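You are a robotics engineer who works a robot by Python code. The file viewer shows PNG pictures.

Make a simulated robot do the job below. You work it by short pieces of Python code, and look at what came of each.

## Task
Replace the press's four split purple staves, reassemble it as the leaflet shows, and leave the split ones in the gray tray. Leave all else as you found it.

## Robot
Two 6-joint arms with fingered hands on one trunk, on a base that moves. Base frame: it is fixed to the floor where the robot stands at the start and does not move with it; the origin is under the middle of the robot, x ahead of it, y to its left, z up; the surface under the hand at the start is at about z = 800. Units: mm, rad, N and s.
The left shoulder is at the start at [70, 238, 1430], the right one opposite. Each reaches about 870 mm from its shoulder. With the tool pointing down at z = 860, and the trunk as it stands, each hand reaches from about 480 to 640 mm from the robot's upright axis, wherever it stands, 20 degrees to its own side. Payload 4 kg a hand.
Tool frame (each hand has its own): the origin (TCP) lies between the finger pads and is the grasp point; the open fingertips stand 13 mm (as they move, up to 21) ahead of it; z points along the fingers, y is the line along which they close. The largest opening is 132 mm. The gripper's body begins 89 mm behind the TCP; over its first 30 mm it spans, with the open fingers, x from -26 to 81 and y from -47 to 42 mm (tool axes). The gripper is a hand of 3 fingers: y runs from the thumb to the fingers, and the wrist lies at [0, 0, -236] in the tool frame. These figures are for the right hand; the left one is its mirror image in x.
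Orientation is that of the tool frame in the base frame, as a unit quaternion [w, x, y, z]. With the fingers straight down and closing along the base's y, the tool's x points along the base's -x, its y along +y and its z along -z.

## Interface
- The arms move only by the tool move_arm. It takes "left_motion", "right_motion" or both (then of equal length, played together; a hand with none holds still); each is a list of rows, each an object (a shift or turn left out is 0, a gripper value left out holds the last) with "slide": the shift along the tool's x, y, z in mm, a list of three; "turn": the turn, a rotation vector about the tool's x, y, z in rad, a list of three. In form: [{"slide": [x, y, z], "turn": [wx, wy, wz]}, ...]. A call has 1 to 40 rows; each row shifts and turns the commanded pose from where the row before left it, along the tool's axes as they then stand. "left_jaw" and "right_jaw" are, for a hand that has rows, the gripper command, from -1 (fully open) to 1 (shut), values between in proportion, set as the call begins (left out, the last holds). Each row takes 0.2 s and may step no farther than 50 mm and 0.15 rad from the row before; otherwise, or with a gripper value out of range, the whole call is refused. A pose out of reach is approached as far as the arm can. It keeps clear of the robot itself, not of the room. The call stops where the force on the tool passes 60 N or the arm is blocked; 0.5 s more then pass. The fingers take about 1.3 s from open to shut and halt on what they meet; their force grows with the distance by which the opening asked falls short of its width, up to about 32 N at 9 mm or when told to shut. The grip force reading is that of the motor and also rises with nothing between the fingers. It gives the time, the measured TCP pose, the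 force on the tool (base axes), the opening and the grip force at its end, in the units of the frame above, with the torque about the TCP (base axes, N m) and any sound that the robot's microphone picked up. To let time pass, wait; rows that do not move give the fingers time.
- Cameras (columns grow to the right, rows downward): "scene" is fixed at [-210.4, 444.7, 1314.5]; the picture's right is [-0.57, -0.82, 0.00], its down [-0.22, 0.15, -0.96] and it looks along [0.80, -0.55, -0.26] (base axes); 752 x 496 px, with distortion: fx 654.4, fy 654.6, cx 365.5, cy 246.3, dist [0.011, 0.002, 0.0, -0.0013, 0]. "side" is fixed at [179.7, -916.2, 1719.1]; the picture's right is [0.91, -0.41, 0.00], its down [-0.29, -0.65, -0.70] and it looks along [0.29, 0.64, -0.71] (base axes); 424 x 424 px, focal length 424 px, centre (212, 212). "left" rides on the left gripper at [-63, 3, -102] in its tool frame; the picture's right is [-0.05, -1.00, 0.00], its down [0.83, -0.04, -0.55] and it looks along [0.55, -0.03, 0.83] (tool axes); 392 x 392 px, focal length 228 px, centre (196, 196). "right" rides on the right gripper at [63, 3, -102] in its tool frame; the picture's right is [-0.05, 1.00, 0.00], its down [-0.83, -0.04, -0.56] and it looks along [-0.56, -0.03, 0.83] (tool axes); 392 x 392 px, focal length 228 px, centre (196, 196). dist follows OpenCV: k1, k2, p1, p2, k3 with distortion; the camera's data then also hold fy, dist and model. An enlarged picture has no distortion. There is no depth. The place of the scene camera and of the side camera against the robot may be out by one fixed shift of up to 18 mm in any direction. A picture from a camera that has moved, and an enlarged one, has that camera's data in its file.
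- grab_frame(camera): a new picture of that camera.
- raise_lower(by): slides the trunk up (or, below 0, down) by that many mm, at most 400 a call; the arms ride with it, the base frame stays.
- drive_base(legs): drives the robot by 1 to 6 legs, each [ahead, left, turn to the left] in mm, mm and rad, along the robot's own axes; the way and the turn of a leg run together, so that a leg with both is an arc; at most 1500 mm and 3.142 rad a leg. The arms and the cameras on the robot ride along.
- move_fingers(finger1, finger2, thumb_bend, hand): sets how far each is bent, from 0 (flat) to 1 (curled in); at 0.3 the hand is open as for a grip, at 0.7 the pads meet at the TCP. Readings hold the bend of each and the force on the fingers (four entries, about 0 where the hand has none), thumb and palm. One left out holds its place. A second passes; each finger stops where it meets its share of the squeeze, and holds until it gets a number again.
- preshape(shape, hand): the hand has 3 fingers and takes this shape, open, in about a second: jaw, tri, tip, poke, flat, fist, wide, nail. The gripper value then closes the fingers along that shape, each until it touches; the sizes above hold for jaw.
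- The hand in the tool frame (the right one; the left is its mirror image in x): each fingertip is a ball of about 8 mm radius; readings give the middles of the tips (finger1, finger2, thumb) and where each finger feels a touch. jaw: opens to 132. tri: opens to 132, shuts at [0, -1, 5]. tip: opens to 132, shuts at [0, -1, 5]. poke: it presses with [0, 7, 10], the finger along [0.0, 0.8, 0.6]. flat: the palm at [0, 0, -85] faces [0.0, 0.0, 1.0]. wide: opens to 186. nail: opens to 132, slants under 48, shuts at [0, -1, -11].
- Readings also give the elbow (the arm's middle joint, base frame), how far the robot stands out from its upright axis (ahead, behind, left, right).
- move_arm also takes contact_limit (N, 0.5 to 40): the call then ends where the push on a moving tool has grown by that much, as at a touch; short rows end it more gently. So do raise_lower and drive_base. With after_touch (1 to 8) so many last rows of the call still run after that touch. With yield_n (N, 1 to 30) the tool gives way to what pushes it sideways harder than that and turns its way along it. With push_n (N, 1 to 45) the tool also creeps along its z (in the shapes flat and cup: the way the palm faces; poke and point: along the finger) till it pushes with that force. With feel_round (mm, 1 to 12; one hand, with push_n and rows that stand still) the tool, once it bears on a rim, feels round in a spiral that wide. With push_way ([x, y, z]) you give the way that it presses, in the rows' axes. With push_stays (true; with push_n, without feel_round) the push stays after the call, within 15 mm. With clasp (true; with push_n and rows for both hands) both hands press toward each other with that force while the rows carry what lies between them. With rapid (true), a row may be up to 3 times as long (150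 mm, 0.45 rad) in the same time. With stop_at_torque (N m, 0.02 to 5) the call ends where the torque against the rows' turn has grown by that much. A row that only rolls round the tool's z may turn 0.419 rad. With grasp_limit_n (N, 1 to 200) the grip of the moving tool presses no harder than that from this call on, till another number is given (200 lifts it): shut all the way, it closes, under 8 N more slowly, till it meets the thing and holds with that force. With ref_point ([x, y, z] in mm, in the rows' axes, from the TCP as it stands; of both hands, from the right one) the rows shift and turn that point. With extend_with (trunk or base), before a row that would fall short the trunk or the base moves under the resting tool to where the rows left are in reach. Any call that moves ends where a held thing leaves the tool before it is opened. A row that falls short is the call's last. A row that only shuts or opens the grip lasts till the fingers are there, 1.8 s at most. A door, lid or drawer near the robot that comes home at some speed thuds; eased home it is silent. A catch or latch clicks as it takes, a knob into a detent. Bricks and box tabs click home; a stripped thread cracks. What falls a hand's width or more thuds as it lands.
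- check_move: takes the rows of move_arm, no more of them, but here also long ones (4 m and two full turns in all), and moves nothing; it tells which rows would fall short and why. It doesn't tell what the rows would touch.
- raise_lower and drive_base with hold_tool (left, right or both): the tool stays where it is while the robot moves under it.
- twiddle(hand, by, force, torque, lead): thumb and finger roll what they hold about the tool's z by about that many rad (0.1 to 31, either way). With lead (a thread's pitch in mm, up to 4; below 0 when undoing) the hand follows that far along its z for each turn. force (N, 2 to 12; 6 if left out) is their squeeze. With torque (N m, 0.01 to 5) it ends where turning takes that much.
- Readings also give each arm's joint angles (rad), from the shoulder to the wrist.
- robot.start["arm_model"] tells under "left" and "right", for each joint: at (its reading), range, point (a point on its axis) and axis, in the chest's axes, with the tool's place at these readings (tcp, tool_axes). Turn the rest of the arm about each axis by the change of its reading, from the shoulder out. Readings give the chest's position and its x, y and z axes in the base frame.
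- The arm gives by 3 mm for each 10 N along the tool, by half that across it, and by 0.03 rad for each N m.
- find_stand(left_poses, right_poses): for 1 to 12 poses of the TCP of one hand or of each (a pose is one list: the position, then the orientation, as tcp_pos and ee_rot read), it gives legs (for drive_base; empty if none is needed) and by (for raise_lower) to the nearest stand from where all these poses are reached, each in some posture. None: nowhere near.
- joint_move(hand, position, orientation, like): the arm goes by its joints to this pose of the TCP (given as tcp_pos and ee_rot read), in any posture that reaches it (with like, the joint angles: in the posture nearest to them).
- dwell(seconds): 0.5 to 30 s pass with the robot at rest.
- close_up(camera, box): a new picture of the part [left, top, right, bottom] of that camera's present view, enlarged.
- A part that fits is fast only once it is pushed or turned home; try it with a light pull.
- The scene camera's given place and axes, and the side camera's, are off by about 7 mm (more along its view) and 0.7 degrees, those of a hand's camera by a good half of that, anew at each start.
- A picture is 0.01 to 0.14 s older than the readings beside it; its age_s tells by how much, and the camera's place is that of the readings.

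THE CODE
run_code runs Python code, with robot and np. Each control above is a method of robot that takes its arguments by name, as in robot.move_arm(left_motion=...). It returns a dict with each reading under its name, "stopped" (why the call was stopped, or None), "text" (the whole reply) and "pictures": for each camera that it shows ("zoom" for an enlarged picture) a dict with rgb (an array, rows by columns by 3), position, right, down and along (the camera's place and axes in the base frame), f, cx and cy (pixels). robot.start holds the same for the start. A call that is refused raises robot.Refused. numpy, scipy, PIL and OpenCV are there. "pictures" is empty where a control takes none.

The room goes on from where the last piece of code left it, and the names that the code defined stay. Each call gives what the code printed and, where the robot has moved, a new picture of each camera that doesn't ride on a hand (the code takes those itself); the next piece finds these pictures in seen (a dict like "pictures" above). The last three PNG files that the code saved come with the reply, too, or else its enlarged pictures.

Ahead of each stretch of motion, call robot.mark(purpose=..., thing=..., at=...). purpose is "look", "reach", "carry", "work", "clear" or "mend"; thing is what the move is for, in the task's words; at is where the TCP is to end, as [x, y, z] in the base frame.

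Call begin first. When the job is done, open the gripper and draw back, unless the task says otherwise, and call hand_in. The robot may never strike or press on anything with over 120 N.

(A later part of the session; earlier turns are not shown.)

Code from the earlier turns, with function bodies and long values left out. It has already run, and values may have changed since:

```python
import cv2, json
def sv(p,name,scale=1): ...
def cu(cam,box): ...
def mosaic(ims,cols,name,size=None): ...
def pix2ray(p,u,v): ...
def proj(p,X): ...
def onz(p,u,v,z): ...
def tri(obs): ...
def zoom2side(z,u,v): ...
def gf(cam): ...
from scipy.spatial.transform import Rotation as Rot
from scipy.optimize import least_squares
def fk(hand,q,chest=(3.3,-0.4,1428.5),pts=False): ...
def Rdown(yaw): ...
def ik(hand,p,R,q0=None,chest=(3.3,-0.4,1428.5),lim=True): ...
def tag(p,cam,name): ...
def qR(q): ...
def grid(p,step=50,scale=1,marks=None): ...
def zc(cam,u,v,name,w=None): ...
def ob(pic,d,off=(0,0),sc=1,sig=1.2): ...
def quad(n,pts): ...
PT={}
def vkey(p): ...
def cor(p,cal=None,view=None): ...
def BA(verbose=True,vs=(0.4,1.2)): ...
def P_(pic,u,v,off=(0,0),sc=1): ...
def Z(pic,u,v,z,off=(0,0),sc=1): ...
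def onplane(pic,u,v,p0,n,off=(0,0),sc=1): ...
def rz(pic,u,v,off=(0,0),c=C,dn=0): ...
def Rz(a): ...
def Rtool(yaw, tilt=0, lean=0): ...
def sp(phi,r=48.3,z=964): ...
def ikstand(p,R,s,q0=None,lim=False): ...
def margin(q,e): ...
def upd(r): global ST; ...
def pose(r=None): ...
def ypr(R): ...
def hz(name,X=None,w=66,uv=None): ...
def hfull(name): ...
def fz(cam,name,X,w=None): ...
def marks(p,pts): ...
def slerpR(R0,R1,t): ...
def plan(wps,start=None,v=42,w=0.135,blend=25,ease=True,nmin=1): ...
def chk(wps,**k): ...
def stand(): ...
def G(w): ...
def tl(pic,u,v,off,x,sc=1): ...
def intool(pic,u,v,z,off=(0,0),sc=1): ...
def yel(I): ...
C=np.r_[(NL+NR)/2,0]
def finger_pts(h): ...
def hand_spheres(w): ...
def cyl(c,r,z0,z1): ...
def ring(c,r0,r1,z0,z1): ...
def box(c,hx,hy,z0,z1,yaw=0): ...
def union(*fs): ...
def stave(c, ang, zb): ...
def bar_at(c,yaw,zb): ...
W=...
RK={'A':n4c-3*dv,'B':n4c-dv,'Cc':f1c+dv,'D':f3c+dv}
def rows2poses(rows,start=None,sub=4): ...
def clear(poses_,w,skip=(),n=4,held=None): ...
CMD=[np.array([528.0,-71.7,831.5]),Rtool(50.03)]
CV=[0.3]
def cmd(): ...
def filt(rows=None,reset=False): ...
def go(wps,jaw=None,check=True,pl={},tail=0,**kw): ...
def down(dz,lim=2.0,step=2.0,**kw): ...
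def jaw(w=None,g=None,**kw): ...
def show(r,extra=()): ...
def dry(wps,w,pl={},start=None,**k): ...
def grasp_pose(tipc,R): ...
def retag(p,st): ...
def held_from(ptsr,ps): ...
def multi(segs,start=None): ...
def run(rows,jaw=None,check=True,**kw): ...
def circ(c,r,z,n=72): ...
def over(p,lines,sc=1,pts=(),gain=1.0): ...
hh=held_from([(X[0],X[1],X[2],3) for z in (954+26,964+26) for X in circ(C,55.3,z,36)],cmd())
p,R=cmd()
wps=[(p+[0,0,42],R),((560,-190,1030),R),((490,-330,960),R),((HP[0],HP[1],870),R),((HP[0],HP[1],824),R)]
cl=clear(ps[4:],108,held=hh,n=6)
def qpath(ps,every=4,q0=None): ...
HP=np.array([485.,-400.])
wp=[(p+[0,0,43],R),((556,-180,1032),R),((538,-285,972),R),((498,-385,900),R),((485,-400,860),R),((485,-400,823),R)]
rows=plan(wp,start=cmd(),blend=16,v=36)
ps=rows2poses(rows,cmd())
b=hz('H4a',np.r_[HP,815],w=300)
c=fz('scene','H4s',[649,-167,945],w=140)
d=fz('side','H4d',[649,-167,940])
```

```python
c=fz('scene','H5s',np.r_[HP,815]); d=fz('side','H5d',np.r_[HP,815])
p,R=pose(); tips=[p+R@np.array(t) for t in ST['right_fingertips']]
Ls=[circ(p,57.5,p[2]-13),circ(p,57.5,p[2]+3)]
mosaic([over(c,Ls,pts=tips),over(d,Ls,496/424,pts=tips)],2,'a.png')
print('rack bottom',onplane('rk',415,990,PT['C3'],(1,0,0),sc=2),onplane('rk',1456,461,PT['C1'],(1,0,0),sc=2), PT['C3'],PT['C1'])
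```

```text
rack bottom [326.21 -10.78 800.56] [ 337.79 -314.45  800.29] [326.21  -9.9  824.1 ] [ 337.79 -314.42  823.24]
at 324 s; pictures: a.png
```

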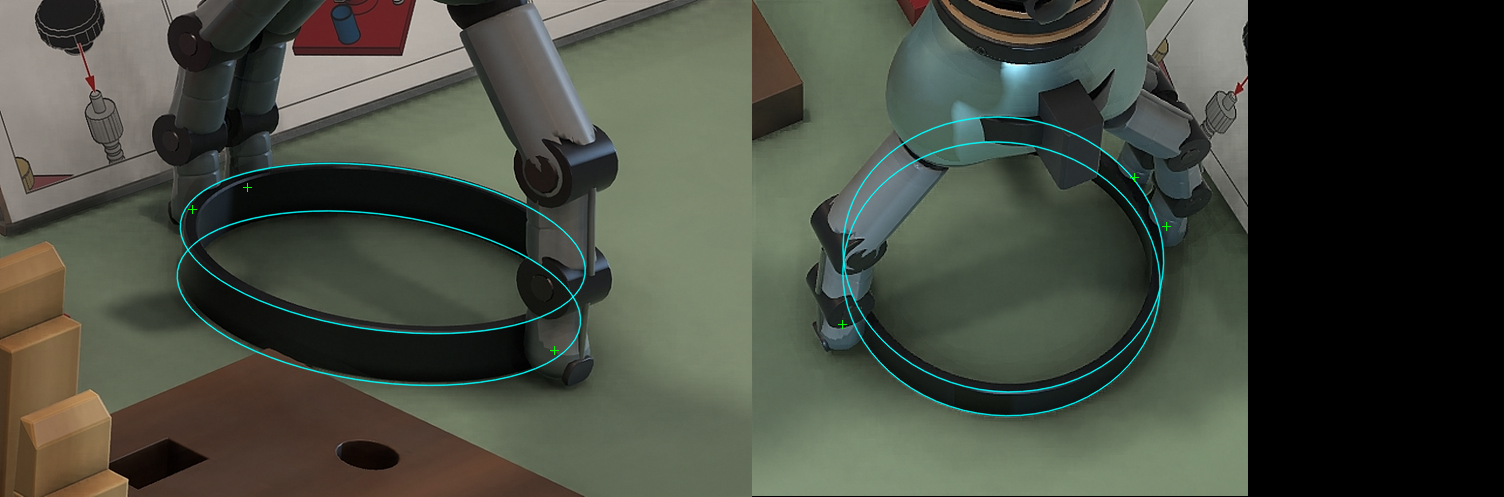

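```python
HOOPPARK=cmd(); print(HOOPPARK[0])
W['table']=lambda X:X[:,2]-800.3
def stave_grasp(c,ang,zb,side,tilt,ztip):
    """c: body centre; ang: outer face direction; side +1 = two fingers outside; ztip above the foot"""
    u=np.array([np.cos(np.radians(ang)),np.sin(np.radians(ang)),0]); m=np.r_[c[:2],zb+ztip]-(3*u if ztip>72 else 0)
    R=Rtool(ang-90*side,tilt); return m-R@np.array([0,0,4.8]),R
def qs(g,tz=38):
    best=None
    for q7 in (-2.5,0,2.5):
        q,e=ikstand(g[0],g[1],(-10,100,25,tz),q0=[.3,.4,0,1.3,.3,-1.6,q7]); q[6]=(q[6]+np.pi)%(2*np.pi)-np.pi
        if best is None or e<best[1]-1e-3: best=(q,e)
        if e<.01: break
    return best
for phi in (54,126,198,270):
    print('== stave',phi)
    for side in (1,-1):
        for zt in (64,81):
            for tilt in (-45,-35,-25,-12,0,12,25,35,45):
                if zt>72 and abs(tilt)>25 or (zt>72 and side==1 and abs(tilt)>12): continue
                g=stave_grasp(sp(phi,51.3),phi,879,side,tilt,zt); w=11.5 if zt<72 else 5.5
                c0=min(clear([g],w-1,skip=('s%d'%phi,'stem'),n=1)+clear([g],w+9,skip=('s%d'%phi,'stem'),n=1))
                nm,Sp=hand_spheres(w+8); cs=(W['stem'](g[0]+Sp[:,:3]@g[1].T)-Sp[:,3]).min()
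                if c0[0]<0.8: continue
                q,e=qs(g); q2,e2=qs(stave_grasp(RK['B'],182.3,805,side,tilt,zt))
                print(side,zt,tilt,c0[:3],'stem %.0f'%cs,'m %.2f q7 %.2f'%(margin(q,e),q[6]),'| rack m %.2f q7 %.2f'%(margin(q2,e2),q2[6]))
```

```text
[ 485.16 -400.3   812.7 ]
== stave 54
1 64 -12 (4.2, 'postL', 'palm') stem -13 m 0.41 q7 -0.67 | rack m 0.75 q7 -2.63
1 64 0 (6.3, 'postL', 'cam') stem -17 m 0.28 q7 -0.81 | rack m 0.75 q7 -2.54
1 64 12 (8.2, 's90', 'f1tip') stem -13 m -0.09 q7 -1.06 | rack m 0.52 q7 -2.59
1 81 -12 (5.0, 's18', 'f2tip') stem -9 m 0.44 q7 -0.66 | rack m 0.78 q7 -2.56
1 81 0 (4.9, 's18', 'f2tip') stem -11 m 0.32 q7 -0.79 | rack m 0.73 q7 -2.50
1 81 12 (5.0, 's18', 'f2tip') stem -9 m 0.08 q7 -0.98 | rack m 0.48 q7 -2.57
== stave 126
1 64 -35 (7.8, 's198', 'th') stem 3 m 0.60 q7 -1.88 | rack m 0.62 q7 2.95
1 64 -25 (8.9, 's90', 'f2tip') stem -3 m 0.59 q7 -1.83 | rack m 0.69 q7 -2.96
1 64 -12 (8.2, 's90', 'f2tip') stem -13 m 0.54 q7 -1.85 | rack m 0.75 q7 -2.63
1 64 0 (8.1, 's162', 'f1tip') stem -17 m 0.44 q7 -1.92 | rack m 0.75 q7 -2.54
1 64 12 (4.4, 'postL', 'palm') stem -13 m 0.29 q7 -1.99 | rack m 0.52 q7 -2.59
1 81 -12 (5.0, 's162', 'f1tip') stem -9 m 0.56 q7 -1.83 | rack m 0.78 q7 -2.56
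1 81 0 (4.9, 's162', 'f1tip') stem -11 m 0.40 q7 -1.90 | rack m 0.73 q7 -2.50
1 81 12 (5.0, 's162', 'f1tip') stem -9 m 0.24 q7 -1.99 | rack m 0.48 q7 -2.57
== stave 198
1 64 -25 (5.0, 'postR', 'cam') stem -3 m 0.27 q7 2.74 | rack m 0.69 q7 -2.96
1 64 0 (8.1, 's162', 'f2tip') stem -17 m 0.49 q7 3.11 | rack m 0.75 q7 -2.54
1 64 12 (8.2, 's234', 'f1tip') stem -13 m 0.45 q7 -3.10 | rack m 0.52 q7 -2.59
1 64 25 (8.9, 's234', 'f1tip') stem -3 m 0.40 q7 -3.08 | rack m 0.40 q7 -2.68
1 64 35 (7.8, 's126', 'th') stem 3 m 0.41 q7 -3.08 | rack m 0.38 q7 -2.70
1 81 -12 (3.4, 'postR', 'cam') stem -9 m 0.43 q7 2.99 | rack m 0.78 q7 -2.56
1 81 0 (4.9, 's162', 'f2tip') stem -11 m 0.47 q7 3.13 | rack m 0.73 q7 -2.50
1 81 12 (5.0, 's162', 'f2tip') stem -9 m 0.40 q7 -3.09 | rack m 0.48 q7 -2.57
== stave 270
at 324 s; pictures: none, as the robot has not moved
```

```python
phi=270
for side in (1,-1):
    for zt in (64,72.1,81):
        for tilt in (-60,-50,-40,-30,-20,20,30,40,50,60):
            if (zt==72.1): continue
            g=stave_grasp(sp(phi,51.3),phi,879,side,tilt,zt); w=11.5 if zt<72 else 5.5
            q,e=qs(g)
            if margin(q,e)<0: continue
            print(side,zt,tilt,[c[:3] for c in clear([g],w-1,skip=('s270','stem'),n=3)],[c[:3] for c in clear([g],w+6,skip=('s270','stem'),n=2)],'m %.2f q7 %.2f'%(margin(q,e),q[6]))
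```

```text
1 64 20 [(-16.5, 'postR', 'f1'), (8.6, 's306', 'f1tip'), (8.7, 's234', 'f2tip')] [(-14.2, 'postR', 'f1'), (11.1, 's306', 'f1tip')] m 0.52 q7 1.92
1 64 30 [(-8.2, 'postR', 'f1'), (9.2, 's306', 'f1tip'), (9.4, 's234', 'f2tip')] [(-8.3, 'postR', 'f1'), (11.2, 's306', 'thtip')] m 0.57 q7 2.07
1 64 40 [(-2.4, 'postR', 'f1'), (4.1, 's198', 'th'), (8.6, 's234', 'th')] [(-4.4, 'postR', 'f1'), (4.6, 's198', 'th')] m 0.59 q7 2.27
1 64 50 [(-2.0, 's198', 'th'), (0.7, 'postR', 'f1'), (3.8, 's162', 'th')] [(-1.9, 's198', 'th'), (-1.6, 'postR', 'f1')] m 0.59 q7 2.55
1 64 60 [(-10.6, 's198', 'th'), (1.3, 's162', 'th'), (2.5, 'postR', 'f1')] [(-10.4, 's198', 'th'), (-1.0, 's162', 'th')] m 0.56 q7 3.05
1 81 20 [(-8.8, 'postR', 'f1'), (5.3, 's306', 'f1tip'), (5.4, 's234', 'f2tip')] [(-11.2, 'postR', 'f1'), (7.8, 's234', 'f2tip')] m 0.55 q7 1.96
1 81 30 [(-6.7, 'postR', 'f1'), (5.9, 's306', 'f1tip'), (6.0, 's234', 'f2tip')] [(-6.6, 'postR', 'f1'), (8.1, 's234', 'f2tip')] m 0.60 q7 2.12
1 81 40 [(0.2, 'postR', 'f1'), (6.7, 's306', 'f1tip'), (6.8, 's234', 'f2tip')] [(-0.7, 'postR', 'f1'), (8.9, 's234', 'f2tip')] m 0.62 q7 2.32
1 81 50 [(4.7, 'postR', 'f1'), (7.5, 's234', 'f2tip'), (7.8, 's306', 'f1tip')] [(2.7, 'postR', 'f1'), (9.0, 's198', 'th')] m 0.62 q7 2.60
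1 81 60 [(0.7, 's198', 'th'), (4.4, 's162', 'th'), (7.3, 's234', 'th')] [(1.1, 's198', 'th'), (3.0, 's162', 'th')] m 0.59 q7 3.02
-1 64 -60 [(-10.6, 's198', 'f1'), (-0.5, 's162', 'f1'), (3.4, 's234', 'f1')] [(-11.0, 's198', 'f1'), (-2.9, 's162', 'f1')] m 0.56 q7 -0.09
-1 64 -50 [(-12.4, 's198', 'f1'), (0.1, 's162', 'f1'), (2.8, 's306', 'f2tip')] [(-11.9, 's198', 'f1'), (-2.4, 's162', 'f1')] m 0.59 q7 -0.59
-1 64 -40 [(-5.9, 's198', 'f1'), (1.3, 's162', 'f1'), (1.6, 's306', 'f2tip')] [(-5.6, 's198', 'f1'), (-0.9, 's162', 'f1')] m 0.59 q7 -0.88
-1 64 -30 [(0.1, 's198', 'f1'), (0.7, 's306', 'f2tip'), (0.9, 's234', 'f1tip')] [(-1.0, 'postR', 'th'), (0.8, 's198', 'f1')] m 0.57 q7 -1.07
-1 64 -20 [(-5.3, 'postR', 'th'), (0.1, 's306', 'f2tip'), (0.2, 's234', 'f1tip')] [(-4.7, 'postR', 'th'), (2.9, 's306', 'f2tip')] m 0.52 q7 -1.22
-1 81 -60 [(-10.7, 's198', 'f1'), (-0.9, 's162', 'f1'), (3.8, 's234', 'f1')] [(-10.3, 's198', 'f1'), (-3.4, 's162', 'f1')] m 0.59 q7 -0.12
-1 81 -50 [(-2.6, 's198', 'f1'), (1.7, 's162', 'f1'), (2.8, 's306', 'f2tip')] [(-2.1, 's198', 'f1'), (0.2, 's162', 'f1')] m 0.62 q7 -0.55
-1 81 -40 [(1.6, 's306', 'f2tip'), (1.8, 's234', 'f1tip'), (5.5, 's198', 'f1')] [(4.1, 's306', 'f2tip'), (4.3, 's234', 'f1tip')] m 0.62 q7 -0.82
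-1 81 -30 [(0.7, 's306', 'f2tip'), (0.9, 's234', 'f1tip'), (2.5, 'postR', 'th')] [(2.4, 'postR', 'th'), (3.4, 's306', 'f2tip')] m 0.60 q7 -1.02
-1 81 -20 [(-4.6, 'postR', 'th'), (0.1, 's306', 'f2tip'), (0.2, 's234', 'f1tip')] [(-5.1, 'postR', 'th'), (2.9, 's306', 'f2tip')] m 0.55 q7 -1.19
at 324 s; pictures: none, as the robot has not moved
```

```python
W['hoop']=ring(HOOPPARK[0],53.2,57.5,800,816)
p,R=cmd()
wpA=[(p+[0,0,45],R),((500,-380,905),R),((545,-280,985),R),((590,-200,1032),R),((C[0],C[1],1032),R),((C[0],C[1],1012),R)]
rows=plan(wpA,start=cmd(),blend=16); ps=rows2poses(rows,cmd()); print(len(rows),clear(ps[:8],132),clear(ps[4:24],100),clear(ps[20:],50)); print(qpath(ps)[:,[0,1,2,4,8,10]].T)
st0=(np.r_[C[:2],993],R)
hf=held_from([(X[0],X[1],X[2],5) for X in circ(C,33,890,24)],st0)
for wp in ([((C[0],C[1],1088),R),((580,-235,1086),R),((545,-310,1010),R),((500,-385,950),R),((485,-400,935),R),((485,-400,910),R)],
           [((C[0],C[1],1088),R),((570,-105,1086),R),((550,40,1010),R),((555,160,950),R),((555,165,910),R)]):
    rw=plan(wp,start=st0,blend=14,v=36); ps=rows2poses(rw,st0); print(len(rw),clear(ps[8:],21,held=hf,skip=('stem',),n=5)); print(qpath(ps,q0=[.3,.67,0,1.25,.63,-1.6,.23])[:,[0,1,2,4,6,8,10]].T)
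```

```text
12 [(-0.6, 'table', 'f1tip', 0), (6.4, 'hoop', 'th', 0), (6.6, 'leaflet', 'f2tip', 0), (76.5, 'rack', 'th', 0)] [(3.7, 'hoop', 'thtip', 0), (19.4, 'table', 'f1tip', 0), (30.8, 'leaflet', 'f2tip', 0), (40.5, 'postR', 'f1', 19)] [(15.2, 'stem', 'thtip', 28), (17.3, 'postR', 'f2', 11), (30.4, 's18', 'f1tip', 28), (30.5, 's342', 'f2tip', 28)]
[[ 485.16  485.16  488.02  499.1   512.14  525.4   538.65  554.13  571.57  590.74  624.19  646.74  648.44]
 [-400.3  -400.3  -396.4  -380.53 -353.02 -323.56 -294.11 -263.78 -232.76 -202.27 -181.02 -168.5  -167.56]
 [ 812.7   832.69  866.04  900.95  926.59  950.15  973.71  994.53 1012.75 1029.71 1032.   1025.33 1012.  ]
 [   0.81    0.87    0.97    1.08    1.15    1.19    1.21    1.16    1.07    0.95    0.81    0.72    0.69]
 [  -0.94   -0.96   -0.98   -0.99   -1.01   -1.06   -1.14   -1.27   -1.42   -1.58   -1.68   -1.69   -1.66]
 [   0.      0.      0.      0.      0.      0.      0.      0.      0.      0.      0.      0.      0.  ]]
15 [(1.7, 'table', 'held', 52), (1.9, 's234', 'held', 6), (2.1, 's198', 'held', 6), (3.1, 's270', 'held', 6), (4.9, 's162', 'held', 6)]
[[ 648.44  648.44  648.44  648.44  631.8   607.82  584.21  570.74  560.25  549.77  537.18  522.9   508.61  492.26  485.    485.  ]
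 [-167.56 -167.56 -167.56 -167.56 -183.96 -207.58 -231.41 -254.85 -277.32 -299.79 -323.03 -346.84 -370.64 -392.73 -400.   -400.  ]
 [ 993.   1009.83 1038.45 1072.11 1087.51 1086.81 1085.09 1065.89 1043.12 1020.35  999.57  980.53  961.49  942.16  921.78  910.  ]
 [   0.67    0.69    0.73    0.77    0.88    1.04    1.27    1.46    1.57    1.57    1.57    1.57    1.47    1.36    1.24    1.17]
 [   1.22    1.26    1.33    1.39    1.48    1.57    1.64    1.63    1.59    1.54    1.48    1.43    1.38    1.31    1.25    1.2 ]
 [  -1.62   -1.66   -1.72   -1.79   -1.78   -1.67   -1.45   -1.19   -1.     -0.91   -0.83   -0.75   -0.77   -0.8    -0.86   -0.9 ]
 [   0.      0.      0.      0.      0.      0.      0.      0.      1.61    2.12    2.33    1.77    0.      0.      0.      0.  ]]
17 [(1.7, 'table', 'held', 60), (2.4, 's126', 'held', 6), (2.4, 's162', 'held', 6), (3.8, 's90', 'held', 6), (4.3, 's198', 'held', 6)]
[[ 648.44  648.44  648.44  648.44  629.03  602.37  576.13  566.54  562.4   558.27  554.13  550.57  551.27  552.54  553.81  554.92  555.    555.  ]
 [-167.56 -167.56 -167.56 -167.56 -152.08 -130.82 -109.13  -79.91  -49.93  -19.95   10.04   40.1    70.55  101.04  131.52  158.94  163.52  165.  ]
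 [ 993.   1010.05 1039.04 1073.14 1087.51 1086.83 1085.71 1072.85 1057.13 1041.42 1025.7  1010.03  994.72  979.48  964.24  945.14  921.84  910.  ]
 [   0.67    0.69    0.73    0.77    0.8     0.79    0.77    0.65    0.52    0.39    0.27    0.17    0.08   -0.     -0.07   -0.12   -0.12   -0.12]
 [   1.22    1.27    1.33    1.39    1.52    1.66    1.78    1.8     1.78    1.76    1.72    1.67    1.59    1.49    1.38    1.25    1.16    1.11]
 [  -1.62   -1.66   -1.72   -1.79   -1.84   -1.86   -1.88   -1.93   -1.95   -1.96   -1.95   -1.91   -1.87   -1.81   -1.74   -1.65   -1.57   -1.53]
 [   0.      0.      0.      0.      0.      0.      0.      0.      0.      0.      0.      0.      0.      0.      0.      0.      0.      0.  ]]
at 324 s; pictures: none, as the robot has not moved
```

```python
robot.mark(purpose='clear',thing='hoop',at=[486,-398,860])
jaw(123)
p,R=cmd()
go([(p+[0,0,30],R),((489,-395,866),R)],pl=dict(v=25,blend=8))
robot.mark(purpose='reach',thing='follower',at=[648,-168,993])
wpA=[((500,-378,907),R),((545,-280,985),R),((590,-200,1032),R),((C[0],C[1],1032),Rtool(-90)),((C[0],C[1],1016),Rtool(-90))]
go(wpA,jaw=G(36),pl=dict(blend=16))
b=hz('F1a',C+[0,0,950],w=210); c=fz('scene','F1s',np.r_[HP,815])
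Ls=[circ(C,10.7,1000.5)]
mosaic([over(b,Ls,2,gain=1.5),over(c,[circ(HOOPPARK[0],57.5,816)])],2,'a.png')
```

```text
t 325.3 stop: None | pos [ 485.3 -400.7  813. ] ypr [-89.84  -0.16   0.  ] F [-0.2, -0.8, -0.1] T [0.02, 0.0, 0.0] w 122.4 gf 0.1
   q [-0.12, 0.824, 0.0, 0.726, 1.114, -0.944, -0.311] chest z 1466.3 tips [[12.4, 68.4, 4.8], [-12.5, 69.1, 5.0], [-0.2, -70.5, 4.9]] ff [0.1, 0.0, 0.0, 0.0, 0.0, 0.1]
    right_mean force : [0.11, -0.01, -0.57]
t 326.4 stop: None | pos [ 487.2 -393.1  866.7] ypr [-89.84  -0.24   0.08] F [0.4, -0.2, 0.5] T [0.01, -0.02, 0.04] w 122.4 gf 0.0
   q [-0.36, 0.984, 0.0, 1.056, 1.225, -0.972, -0.086] chest z 1466.3 tips [[12.4, 68.4, 4.8], [-12.5, 69.1, 5.0], [-0.2, -70.5, 4.9]] ff [0.1, 0.0, 0.0, 0.0, 0.0, 0.0]
   rows 4 err [-1.8  1.9  0.7]
t 329.2 stop: None | pos [ 648.3 -167.9 1018.4] ypr [-89.84  -0.16   0.  ] F [-0.9, 0.4, -0.7] T [0.03, 0.02, -0.01] w 36.6 gf 0.0
   q [0.321, 0.709, 0.0, 1.3, 0.668, -1.679, 0.255] chest z 1467.3 tips [[12.0, 26.2, 4.9], [-11.5, 26.2, 4.6], [-0.3, -27.2, 4.3]] ff [0.0, 0.0, 0.0, 0.1, 0.1, 0.0]
   rows 11 err [-0.14 -0.34  2.4 ]
at 329 s; pictures: scene, side, a.png
```

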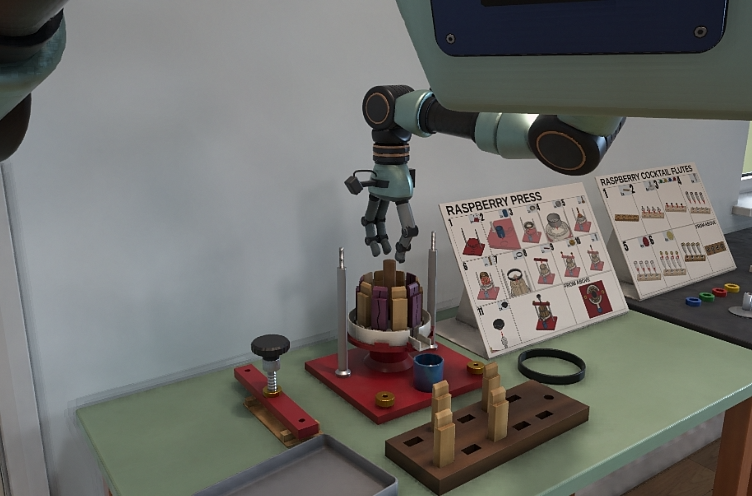

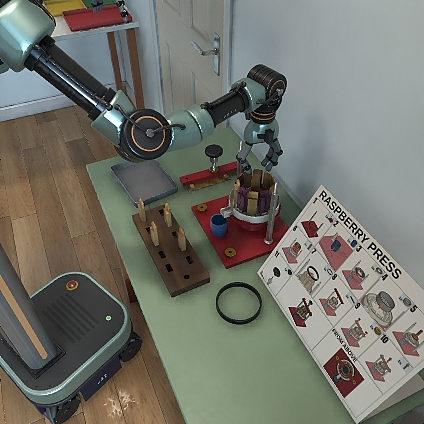

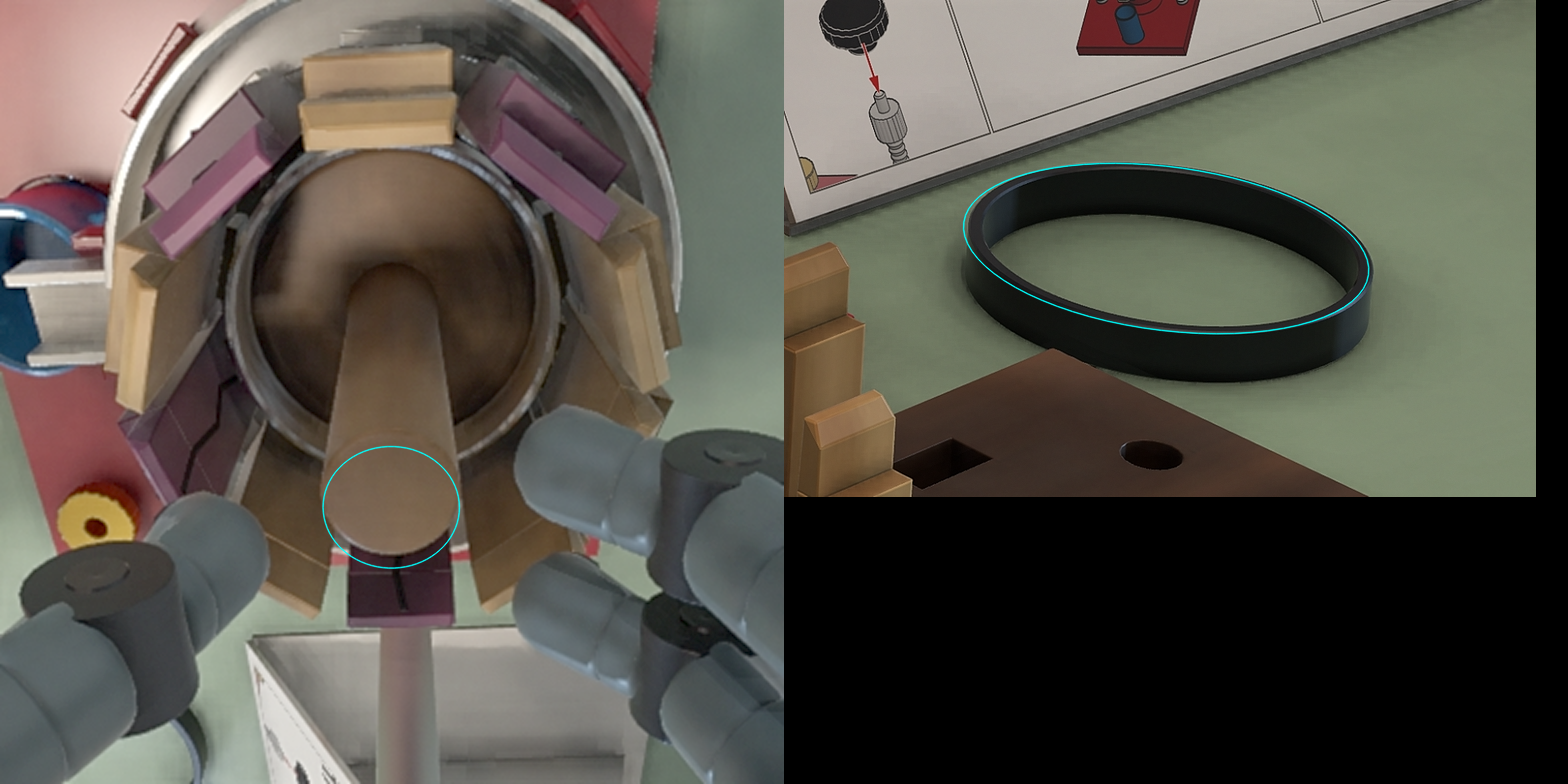

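```python
def filt(rows=None,reset=False):
    p,R=pose()
    if reset: CMD[0],CMD[1]=p,R; CV[0]=1.0; return
    d=0
    if rows:
        n=rows2poses(rows,cmd(),1)[-1]; d=np.linalg.norm(n[0]-CMD[0])+100*Rot.from_matrix(n[1]@CMD[1].T).magnitude(); CMD[0],CMD[1]=n
    CV[0]+=0.06+(d/200)**2; k=CV[0]/(CV[0]+1); CV[0]*=1-k
    if np.linalg.norm(p-CMD[0])>4: print('  !! far from commanded',p-CMD[0]); k=1; CV[0]=1.
    CMD[0]=CMD[0]+k*(p-CMD[0]); CMD[1]=slerpR(CMD[1],R,k)
print(CMD[0],b['raw'][0],b['raw'][2])
CMD[0]=(b['raw'][0]+b['raw'][2])/2*.7+.3*CMD[0]; CV[0]=.4
b=hz('F1a',C+[0,0,950],w=210); print(intool('F1a',390,492,1000.5,sc=2),Z('F1a',390,492,1000.5,sc=2))
go([((C[0]-1.6,C[1],993),Rtool(-90))],pl=dict(v=14))
jaw(g=1,grasp_limit_n=14)
FOLHOME=cmd(); print(FOLHOME[0],ypr(FOLHOME[1]))
hz('F2a',C+[0,0,930],w=230)
robot.mark(purpose='carry',thing='follower',at=[647,-167,1030])
p,R=cmd()
go([(p+[0,0,36],R)],pl=dict(v=5),contact_limit=6,tail=2)
b=hz('F3a',C+[0,0,930],w=230); c=fz('side','F3d',[649,-167,950])
mosaic([over('F2a',[],1.5,gain=1.5),over(b,[],1.5,gain=1.5)],2,'a.png')
```

```text
[ 648.41 -167.63 1016.52] [ 648.88 -167.81 1017.9 ] [ 648.3 -167.9 1018.4]
[ 2.71 -0.05 17.21] [ 648.55 -165.09 1000.5 ]
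t 330.0 stop: None | pos [ 648.4 -167.9  992.9] ypr [-89.84  -0.16   0.  ] F [-0.2, 0.3, 0.1] T [0.03, 0.03, 0.01] w 36.8 gf 0.0
   q [0.318, 0.674, 0.0, 1.243, 0.634, -1.623, 0.229] chest z 1467.3 tips [[12.0, 26.2, 4.9], [-11.5, 26.2, 4.6], [-0.3, -27.2, 4.3]] ff [0.0, 0.1, 0.0, 0.0, 0.0, 0.0]
   rows 2 err [ 1.56 -0.34 -0.1 ]
t 331.5 stop: None | pos [ 648.3 -168.1  993.4] ypr [-89.84  -0.16   0.  ] F [-0.6, 0.5, 0.6] T [0.0, 0.0, 0.04] w 14.8 gf 8.1
   q [0.316, 0.674, 0.0, 1.244, 0.634, -1.625, 0.229] chest z 1467.3 tips [[11.6, 15.1, 5.3], [-12.1, 13.6, 6.2], [-0.5, -18.0, 4.5]] ff [0.2, 0.8, 0.1, 0.0, 1.0, 0.0]
    right_mean force : [-0.17, 0.15, 0.31]
    right_touch : [None, [-5.6, 8.7, 6.2], [0.9, -10.5, 3.5]]
[ 647.61 -167.79  993.09] [-89.92  -0.08  -0.  ]
t 333.9 stop: None | pos [ 647.3 -167.5 1027.8] ypr [-89.84  -0.16   0.  ] F [0.0, 0.9, -1.3] T [-0.01, 0.02, 0.01] w 14.0 gf 14.1
   q [0.316, 0.724, 0.0, 1.335, 0.686, -1.703, 0.274] chest z 1467.3 tips [[11.1, 14.3, 5.4], [-12.3, 12.3, 5.3], [0.5, -15.4, 3.5]] ff [6.7, 5.6, 0.0, 0.0, 11.9, 0.0]
    right_mean force : [-0.25, 0.08, -0.15]
    right_touch : [[8.3, 10.3, 4.6], [-6.8, 8.6, 5.4], [0.7, -9.2, 4.1]]
   rows 11 err [-0.31  0.29 -1.29]
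at 334 s; pictures: scene, side, a.png
```

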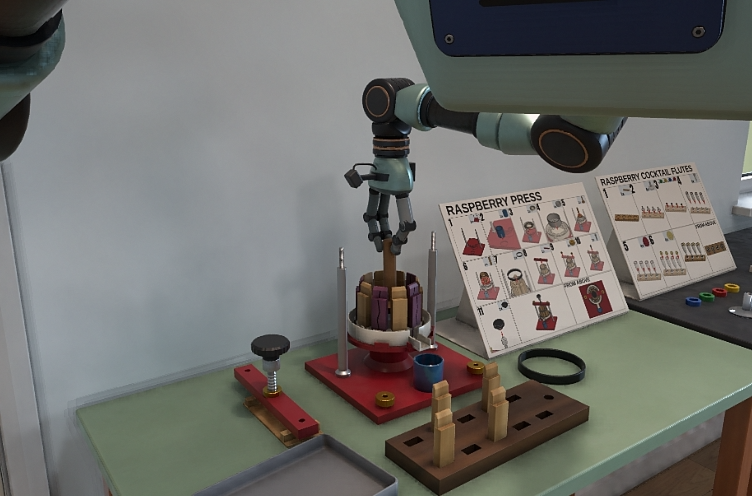

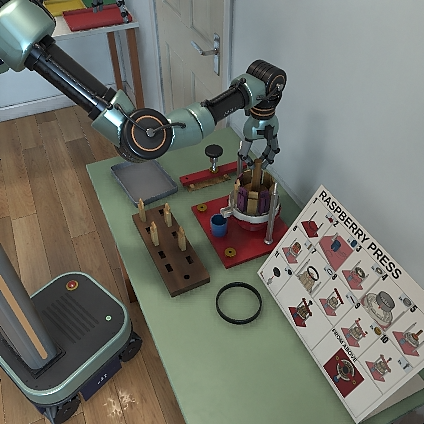

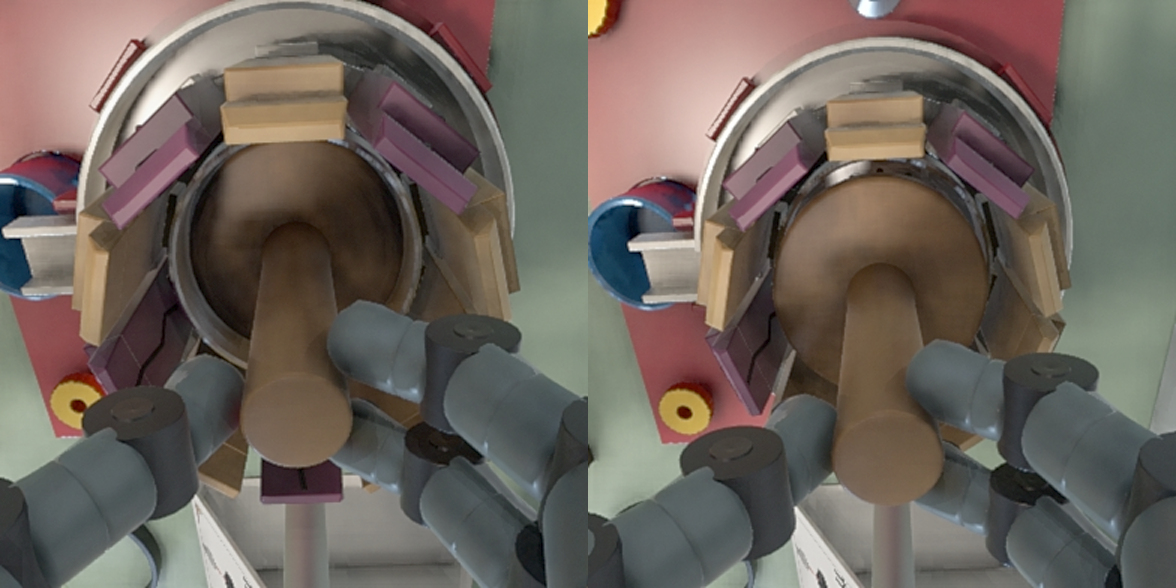

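```python
def fitcircle(pic,uvs,R=None,z=None,off=(0,0),sc=1,z0=900):
    def f(x):
        zz=z if z is not None else x[3]; rr=R if R is not None else x[2]
        P=np.array([Z(pic,u,v,zz,off,sc) for u,v in uvs]); return np.r_[np.hypot(P[:,0]-x[0],P[:,1]-x[1])-rr,1e-4*(x[2]-(R or 30)),1e-4*(x[3]-z0)]
    P=np.array([Z(pic,u,v,z if z is not None else z0,off,sc) for u,v in uvs]).mean(0)
    s=least_squares(f,[P[0],P[1],R or 30,z0]); return np.array([s.x[0],s.x[1],R or s.x[2],z if z is not None else s.x[3]]),np.abs(s.fun).max()
c=fz('scene','F3s',[649,-167,960],w=140)
hz('F3b',C+[0,0,925],w=110)
Ls=[circ(C,36,z) for z in (930,)]
mosaic([over('F3b',Ls,1.5,gain=1.5),over('F3d',Ls,588/424,gain=1.3),over(c,Ls)],2,'a.png')
```

```text
at 334 s; pictures: a.png
```

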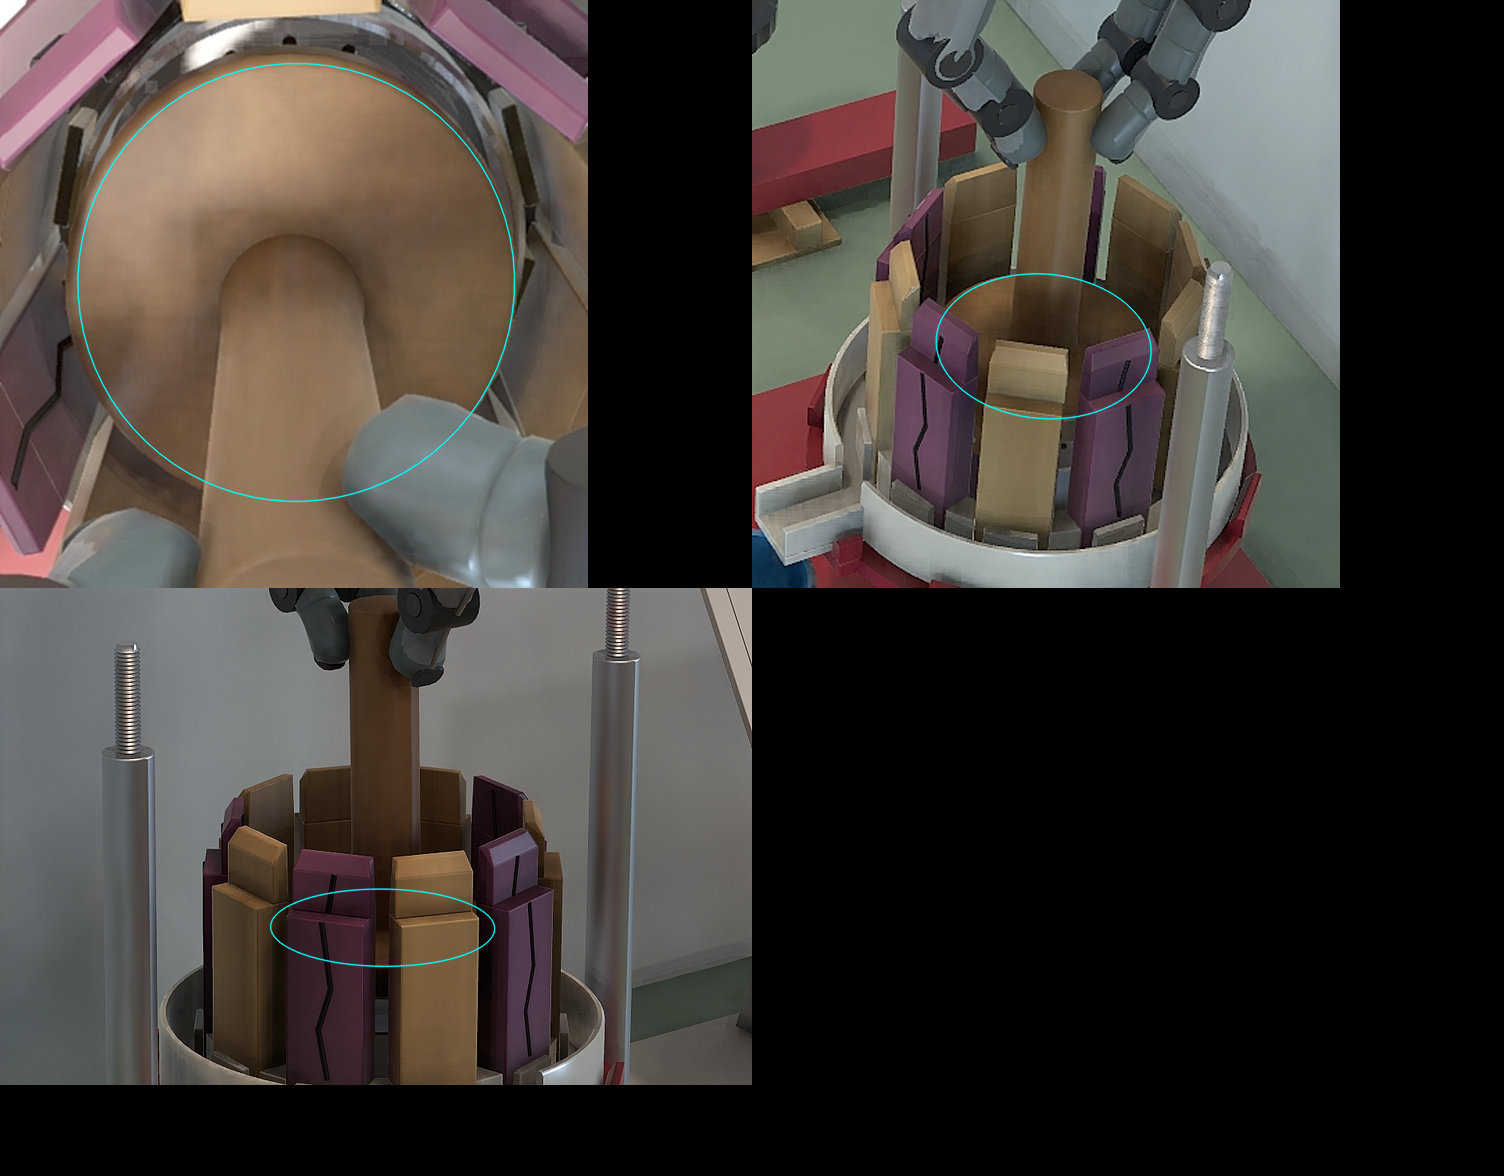

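```python
del W['stem']
hf=held_from([(X[0],X[1],X[2],5) for X in circ(C,33,925,24)],cmd())
p,R=cmd(); FP=np.array([560.,160.])
rows=multi([([((p[0],p[1],1092),R)],dict(v=24)),([((575,-110,1090),R),((553,-20,1050),R),((552,90,990),R),((FP[0],FP[1],950),R),((FP[0],FP[1],915),R)],dict(v=38,blend=20))])
ps=rows2poses(rows,cmd()); cl=clear(ps[16:],21,held=hf,n=6); print(len(rows),cl)
robot.mark(purpose='carry',thing='follower',at=[560,160,908])
assert cl[0][0]>5
run(rows)
down(12,lim=1.5,step=1.5)
c=fz('scene','F4s',np.r_[FP,860],w=190); d=fz('side','F4d',[649,-167,930]); 
mosaic([c,over(d,[],496/424)],2,'a.png')
```

```text
17 [(6.0, 'table', 'held', 52), (8.8, 'bar', 'held', 33), (10.5, 's126', 'held', 11), (10.5, 's162', 'held', 11), (11.8, 's90', 'held', 9), (12.3, 's198', 'held', 8)]
t 337.8 stop: None | pos [560.5 162.1 916.7] ypr [-90.32  -0.08   0.24] F [-0.1, 0.0, 0.7] T [-0.01, 0.03, 0.06] w 14.1 gf 14.5
   q [0.421, -0.112, 0.0, 1.14, -0.101, -1.562, 0.485] chest z 1466.0 tips [[11.1, 14.3, 5.4], [-12.1, 11.8, 4.2], [0.5, -15.4, 3.5]] ff [7.6, 6.2, 0.0, 0.0, 11.1, 0.1]
    right_touch : [[7.9, 10.7, 4.7], [-7.0, 7.6, 3.7], [0.5, -8.9, 4.3]]
   rows 17 err [0.5 2.1 1.7]
t 339.6 stop: stopped in row 6 (right hand): the force on the tool changed by as much as was asked; the commanded pose now lies on the row's line, as far along as the tool got | pos [560.8 161.7 911.2] ypr [-90.32  -0.08   0.24] F [0.0, 0.6, -0.2] T [-0.03, 0.05, 0.0] w 14.8 gf 14.0
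   q [0.422, -0.11, 0.0, 1.115, -0.099, -1.541, 0.487] chest z 1466.8 tips [[12.3, 13.0, 3.3], [-12.1, 11.8, 4.2], [0.1, -16.6, 4.1]] ff [8.6, 6.2, 0.1, 0.0, 12.2, 0.1]
    right_touch : [[7.9, 8.7, 3.6], [-6.8, 8.2, 3.6], [1.2, -10.4, 4.2]]
at 340 s; pictures: scene, side, a.png
```

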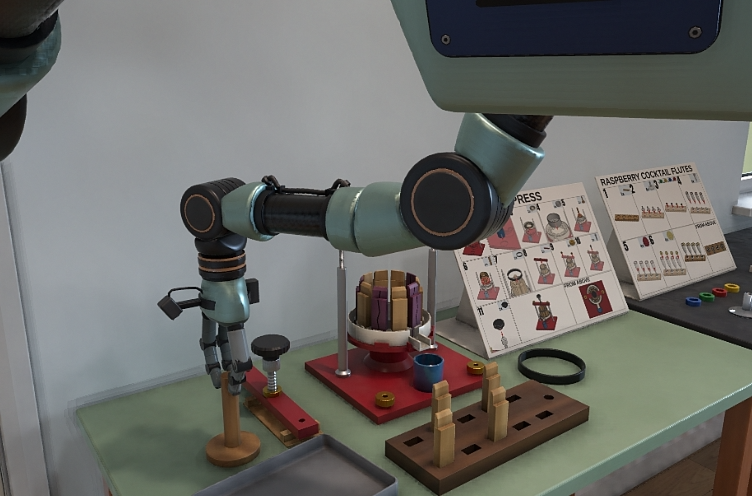

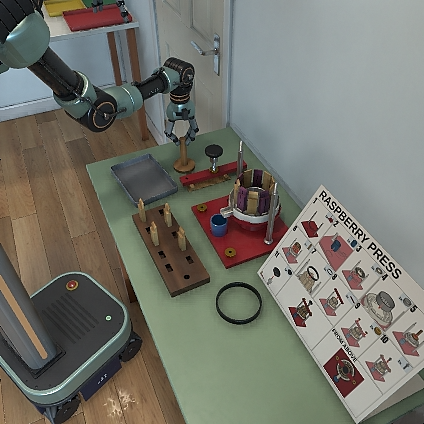

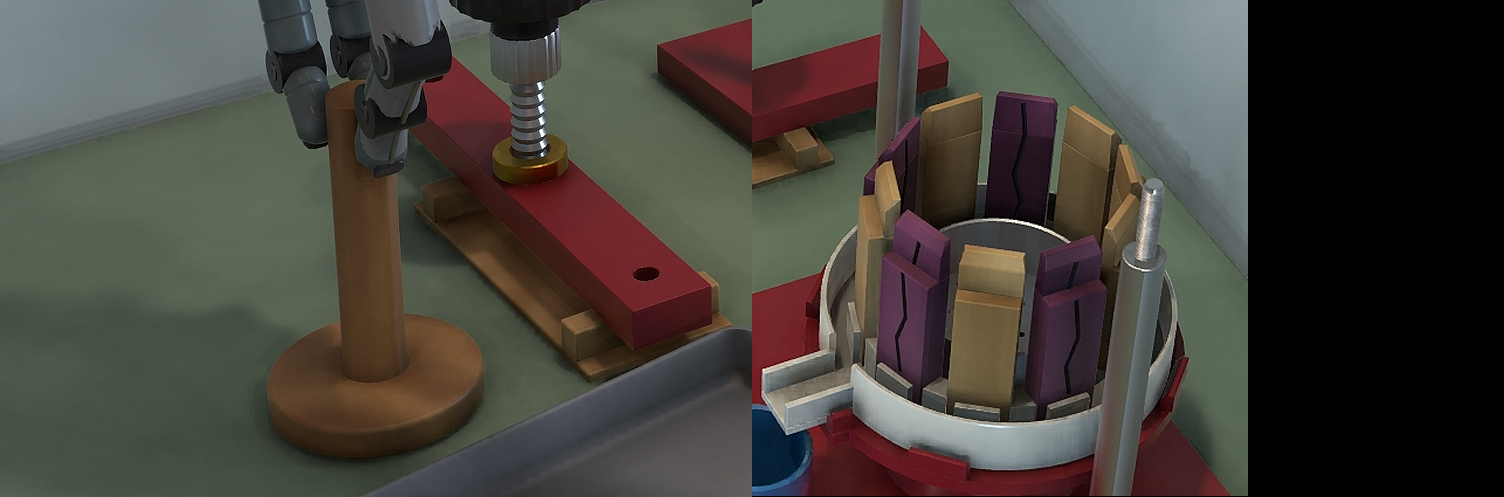

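```python
FOLPARK=cmd(); W['fol']=union(cyl(FOLPARK[0]+[1.5,0,0],38,800,812),cyl(FOLPARK[0]+[1.5,0,0],10.7,800,920)); W['sieve']=ring(C,39,41,880,912)
def evalg(phi,side,tilt,zt):
    g=stave_grasp(sp(phi,51.3),phi,879,side,tilt,zt); w=11.5 if zt<72 else 5.5
    ps=[(g[0]+[0,0,dz],g[1]) for dz in range(0,100,3)]
    c1=clear(ps,w-3,skip=('s%d'%phi,),n=2); c2=clear(ps,w+9,skip=('s%d'%phi,),n=2)
    m=[margin(*qs((g[0]+[0,0,dz],g[1]))) for dz in (0,35,100)]
    s=''
    for k in RK:
        gg=stave_grasp(RK[k],182.3,805,side,tilt,zt); q,e=qs(gg); q2,e2=qs((gg[0]+[0,0,40],gg[1])); cc=clear([gg],w+12,skip=('new'+k,),n=1)[0]
        s+=' %s(%.2f %.2f q7 %.2f %.2f c%.0f)'%(k,margin(q,e),margin(q2,e2),q[6],q2[6],cc[0])
    print(phi,side,tilt,zt,[c[:3] for c in c1],[c[:3] for c in c2],np.round(m,2),'\n     ',s)
for a in [(126,1,-20,62),(126,1,-12,62),(126,1,0,62),(54,1,-15,62),(54,1,-8,62),(54,1,0,62),(54,1,6,62),(54,1,10,62),(198,-1,-35,80.5),(198,-1,-30,62),(270,-1,-35,80.5),(270,-1,-38,80)]: evalg(*a)
```

```text
126 1 -20 62 [(7.9, 's90', 'f2tip'), (8.0, 's162', 'f1tip')] [(12.1, 's90', 'thtip'), (12.2, 's162', 'thtip')] [0.57 0.62 0.7 ] 
       A(0.76 0.83 q7 -2.73 -2.60 c16) B(0.71 0.78 q7 -2.81 -2.63 c16) Cc(0.67 0.74 q7 -2.81 -2.68 c4) D(0.60 0.67 q7 -3.01 -2.90 c28)
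126 1 -12 62 [(7.6, 's162', 'f1tip'), (7.6, 's90', 'f2tip')] [(12.0, 's90', 'f2tip'), (12.1, 's162', 'f1tip')] [0.54 0.59 0.53] 
       A(0.73 0.66 q7 -2.67 -2.57 c22) B(0.75 0.82 q7 -2.63 -2.46 c22) Cc(0.70 0.76 q7 -2.70 -2.59 c10) D(0.65 0.72 q7 -2.80 -2.65 c26)
126 1 0 62 [(7.4, 's162', 'f1tip'), (7.4, 's90', 'f2tip')] [(11.9, 's162', 'f1tip'), (11.9, 's90', 'f2tip')] [0.44 0.36 0.22] 
       A(0.54 0.43 q7 -2.69 -2.65 c31) B(0.75 0.72 q7 -2.55 -2.42 c31) Cc(0.58 0.49 q7 -2.66 -2.58 c20) D(0.69 0.76 q7 -2.63 -2.49 c20)
54 1 -15 62 [(-0.2, 'postL', 'palm'), (7.7, 's18', 'f2tip')] [(-0.2, 'postL', 'palm'), (12.1, 's18', 'thtip')] [0.43 0.48 0.33] 
       A(0.77 0.74 q7 -2.68 -2.57 c20) B(0.74 0.81 q7 -2.69 -2.51 c20) Cc(0.69 0.76 q7 -2.73 -2.61 c8) D(0.63 0.70 q7 -2.87 -2.73 c26)
54 1 -8 62 [(7.5, 's18', 'f2tip'), (7.5, 's90', 'f1tip')] [(10.2, 'postL', 'cam'), (11.9, 's18', 'f2tip')] [0.37 0.42 0.29] 
       A(0.66 0.57 q7 -2.66 -2.58 c25) B(0.76 0.83 q7 -2.59 -2.42 c25) Cc(0.71 0.66 q7 -2.67 -2.57 c13) D(0.67 0.73 q7 -2.72 -2.57 c24)
54 1 0 62 [(5.1, 'postL', 'cam'), (7.4, 's18', 'f2tip')] [(5.1, 'postL', 'cam'), (11.9, 's18', 'f2tip')] [0.27 0.34 0.25] 
       A(0.54 0.43 q7 -2.69 -2.65 c31) B(0.75 0.72 q7 -2.55 -2.42 c31) Cc(0.58 0.49 q7 -2.66 -2.58 c20) D(0.69 0.76 q7 -2.63 -2.49 c20)
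54 1 6 62 [(7.0, 'postL', 'cam'), (7.4, 's90', 'f1tip')] [(7.0, 'postL', 'cam'), (11.9, 's18', 'f2tip')] [0.17 0.25 0.22] 
       A(0.47 0.35 q7 -2.72 -2.71 c34) B(0.63 0.55 q7 -2.56 -2.47 c26) Cc(0.49 0.38 q7 -2.67 -2.62 c15) D(0.70 0.66 q7 -2.60 -2.49 c15)
54 1 10 62 [(7.5, 's90', 'f1tip'), (7.6, 's18', 'f2tip')] [(10.7, 'postL', 'cam'), (12.0, 's18', 'f2tip')] [0.06 0.18 0.21] 
       A(0.41 0.33 q7 -2.73 -2.75 c33) B(0.56 0.47 q7 -2.58 -2.51 c23) Cc(0.45 0.33 q7 -2.69 -2.66 c12) D(0.62 0.56 q7 -2.60 -2.50 c12)
198 -1 -35 80.5 [(0.5, 's234', 'f2tip'), (0.7, 's162', 'f1tip')] [(5.0, 's234', 'f2tip'), (5.1, 's162', 'f1tip')] [0.36 0.26 0.09] 
       A(0.13 0.08 q7 0.39 0.29 c38) B(0.33 0.23 q7 0.41 0.35 c12) Cc(0.30 0.20 q7 0.39 0.31 c19) D(0.33 0.21 q7 0.44 0.42 c19)
198 -1 -30 62 [(-0.9, 's126', 'f1'), (0.1, 's234', 'f2tip')] [(0.1, 's126', 'f1'), (2.6, 's90', 'f1')] [0.41 0.31 0.13] 
       A(0.18 0.14 q7 0.41 0.32 c29) B(0.39 0.28 q7 0.45 0.41 c3) Cc(0.36 0.25 q7 0.41 0.35 c6) D(0.40 0.28 q7 0.47 0.46 c6)
270 -1 -35 80.5 [(0.5, 's306', 'f2tip'), (0.7, 's234', 'f1tip')] [(3.5, 'postR', 'th'), (5.0, 's306', 'f2tip')] [0.61 0.67 0.71] 
       A(0.13 0.08 q7 0.39 0.29 c38) B(0.33 0.23 q7 0.41 0.35 c12) Cc(0.30 0.20 q7 0.39 0.31 c19) D(0.33 0.21 q7 0.44 0.42 c19)
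270 -1 -38 80 [(0.8, 's306', 'f2tip'), (1.0, 's234', 'f1tip')] [(3.9, 'postR', 'th'), (5.2, 's306', 'f2tip')] [0.62 0.67 0.7 ] 
       A(0.11 0.06 q7 0.41 0.31 c39) B(0.33 0.23 q7 0.41 0.34 c10) Cc(0.30 0.21 q7 0.40 0.31 c17) D(0.32 0.20 q7 0.43 0.40 c17)
at 340 s; pictures: none, as the robot has not moved
```

```python
GR={126:(1,-16,62),54:(1,-6,62),198:(-1,-35,80.5),270:(-1,-35,80.5)}
def still(n): return [dict(slide=[0,0,0])]*n
def grip(lim,n=3):
    r=upd(robot.move_arm(right_motion=still(n),right_jaw=1,grasp_limit_n=lim)); show(r); filt(); return r
g=stave_grasp(sp(126,51.3),126,879,*GR[126])
robot.mark(purpose='clear',thing='follower',at=[561,161,945])
jaw(34)
p,R=cmd()
rows=multi([([(p+[0,0,34],R),((565,60,1000),Rtool(-45,-5)),((585,-70,1030),Rtool(8,-12)),(g[0]+[-3,3,72],Rtool(32,-16)),(g[0]+[0,0,42],g[1])],dict(blend=16))])
ps=rows2poses(rows,cmd()); cl=clear(ps[3:],28,n=5); print(len(rows),cl); assert cl[0][0]>4
robot.mark(purpose='reach',thing='split purple stave',at=[round(float(a)) for a in g[0]])
run(rows[:3],check=False)  if False else None
run(rows,jaw=G(28))
def stave_lines(c,ang,zb,R=None):
    u=np.array([np.cos(np.radians(ang)),np.sin(np.radians(ang)),0]); t=np.array([-u[1],u[0],0]); o=np.r_[c[:2],zb]; z=np.array([0,0,1.])
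    return stave_wire(o,np.array([u,t,z]).T)
PROF=np.array([(-5.75,0),(5.75,0),(5.75,72),(-.25,72),(-.25,85.3),(-3.2,91),(-5,91),(-5.75,85.3),(-5.75,0)])
def stave_wire(o,M):
    L=[np.array([o+M@[a,s*12.25,b] for a,b in PROF]) for s in (-1,1)]
    return L+[np.array([L[0][i],L[1][i]]) for i in (0,1,2,3,5,6)]
b=hz('T1a',sp(126,51.3,935),w=130); hfull('T1')
mosaic([over(b,[],2,gain=1.6),over(b,stave_lines(sp(126,51.3),126,879)+stave_lines(sp(162,51.3),162,879),2,gain=1.6)],2,'a.png')
```

```text
t 341.4 stop: None | pos [560.8 161.4 910.5] ypr [-90.32  -0.08   0.24] F [-0.1, -0.4, -0.1] T [0.01, -0.02, 0.0] w 33.9 gf 0.1
   q [0.426, -0.108, 0.0, 1.11, -0.098, -1.536, 0.487] chest z 1467.5 tips [[11.7, 24.7, 5.6], [-12.7, 25.6, 4.1], [-0.1, -26.0, 3.7]] ff [0.0, 0.0, 0.0, 0.0, 0.0, 0.0]
    right_mean force : [0.12, 0.15, -0.22]
19 [(4.8, 'fol', 'thtip', 0), (12.7, 's126', 'thtip', 73), (17.8, 's162', 'thtip', 73), (17.8, 's90', 'thtip', 73), (27.4, 'postL', 'f2tip', 67)]
t 345.6 stop: None | pos [ 617.7 -128.8  984.5] ypr [ 36.19 -16.21  -0.39] F [-0.9, 0.6, -0.2] T [0.0, 0.0, -0.01] w 29.4 gf 0.0
   q [-0.033, 0.799, 0.0, 1.587, 0.857, -1.269, -1.766] chest z 1467.0 tips [[11.0, 22.2, 4.7], [-12.0, 21.1, 4.7], [0.4, -23.0, 4.6]] ff [0.1, 0.0, 0.0, 0.0, 0.0, 0.0]
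   rows 19 err [ 0.49 -1.96 -3.12]
at 346 s; pictures: scene, side, a.png
```

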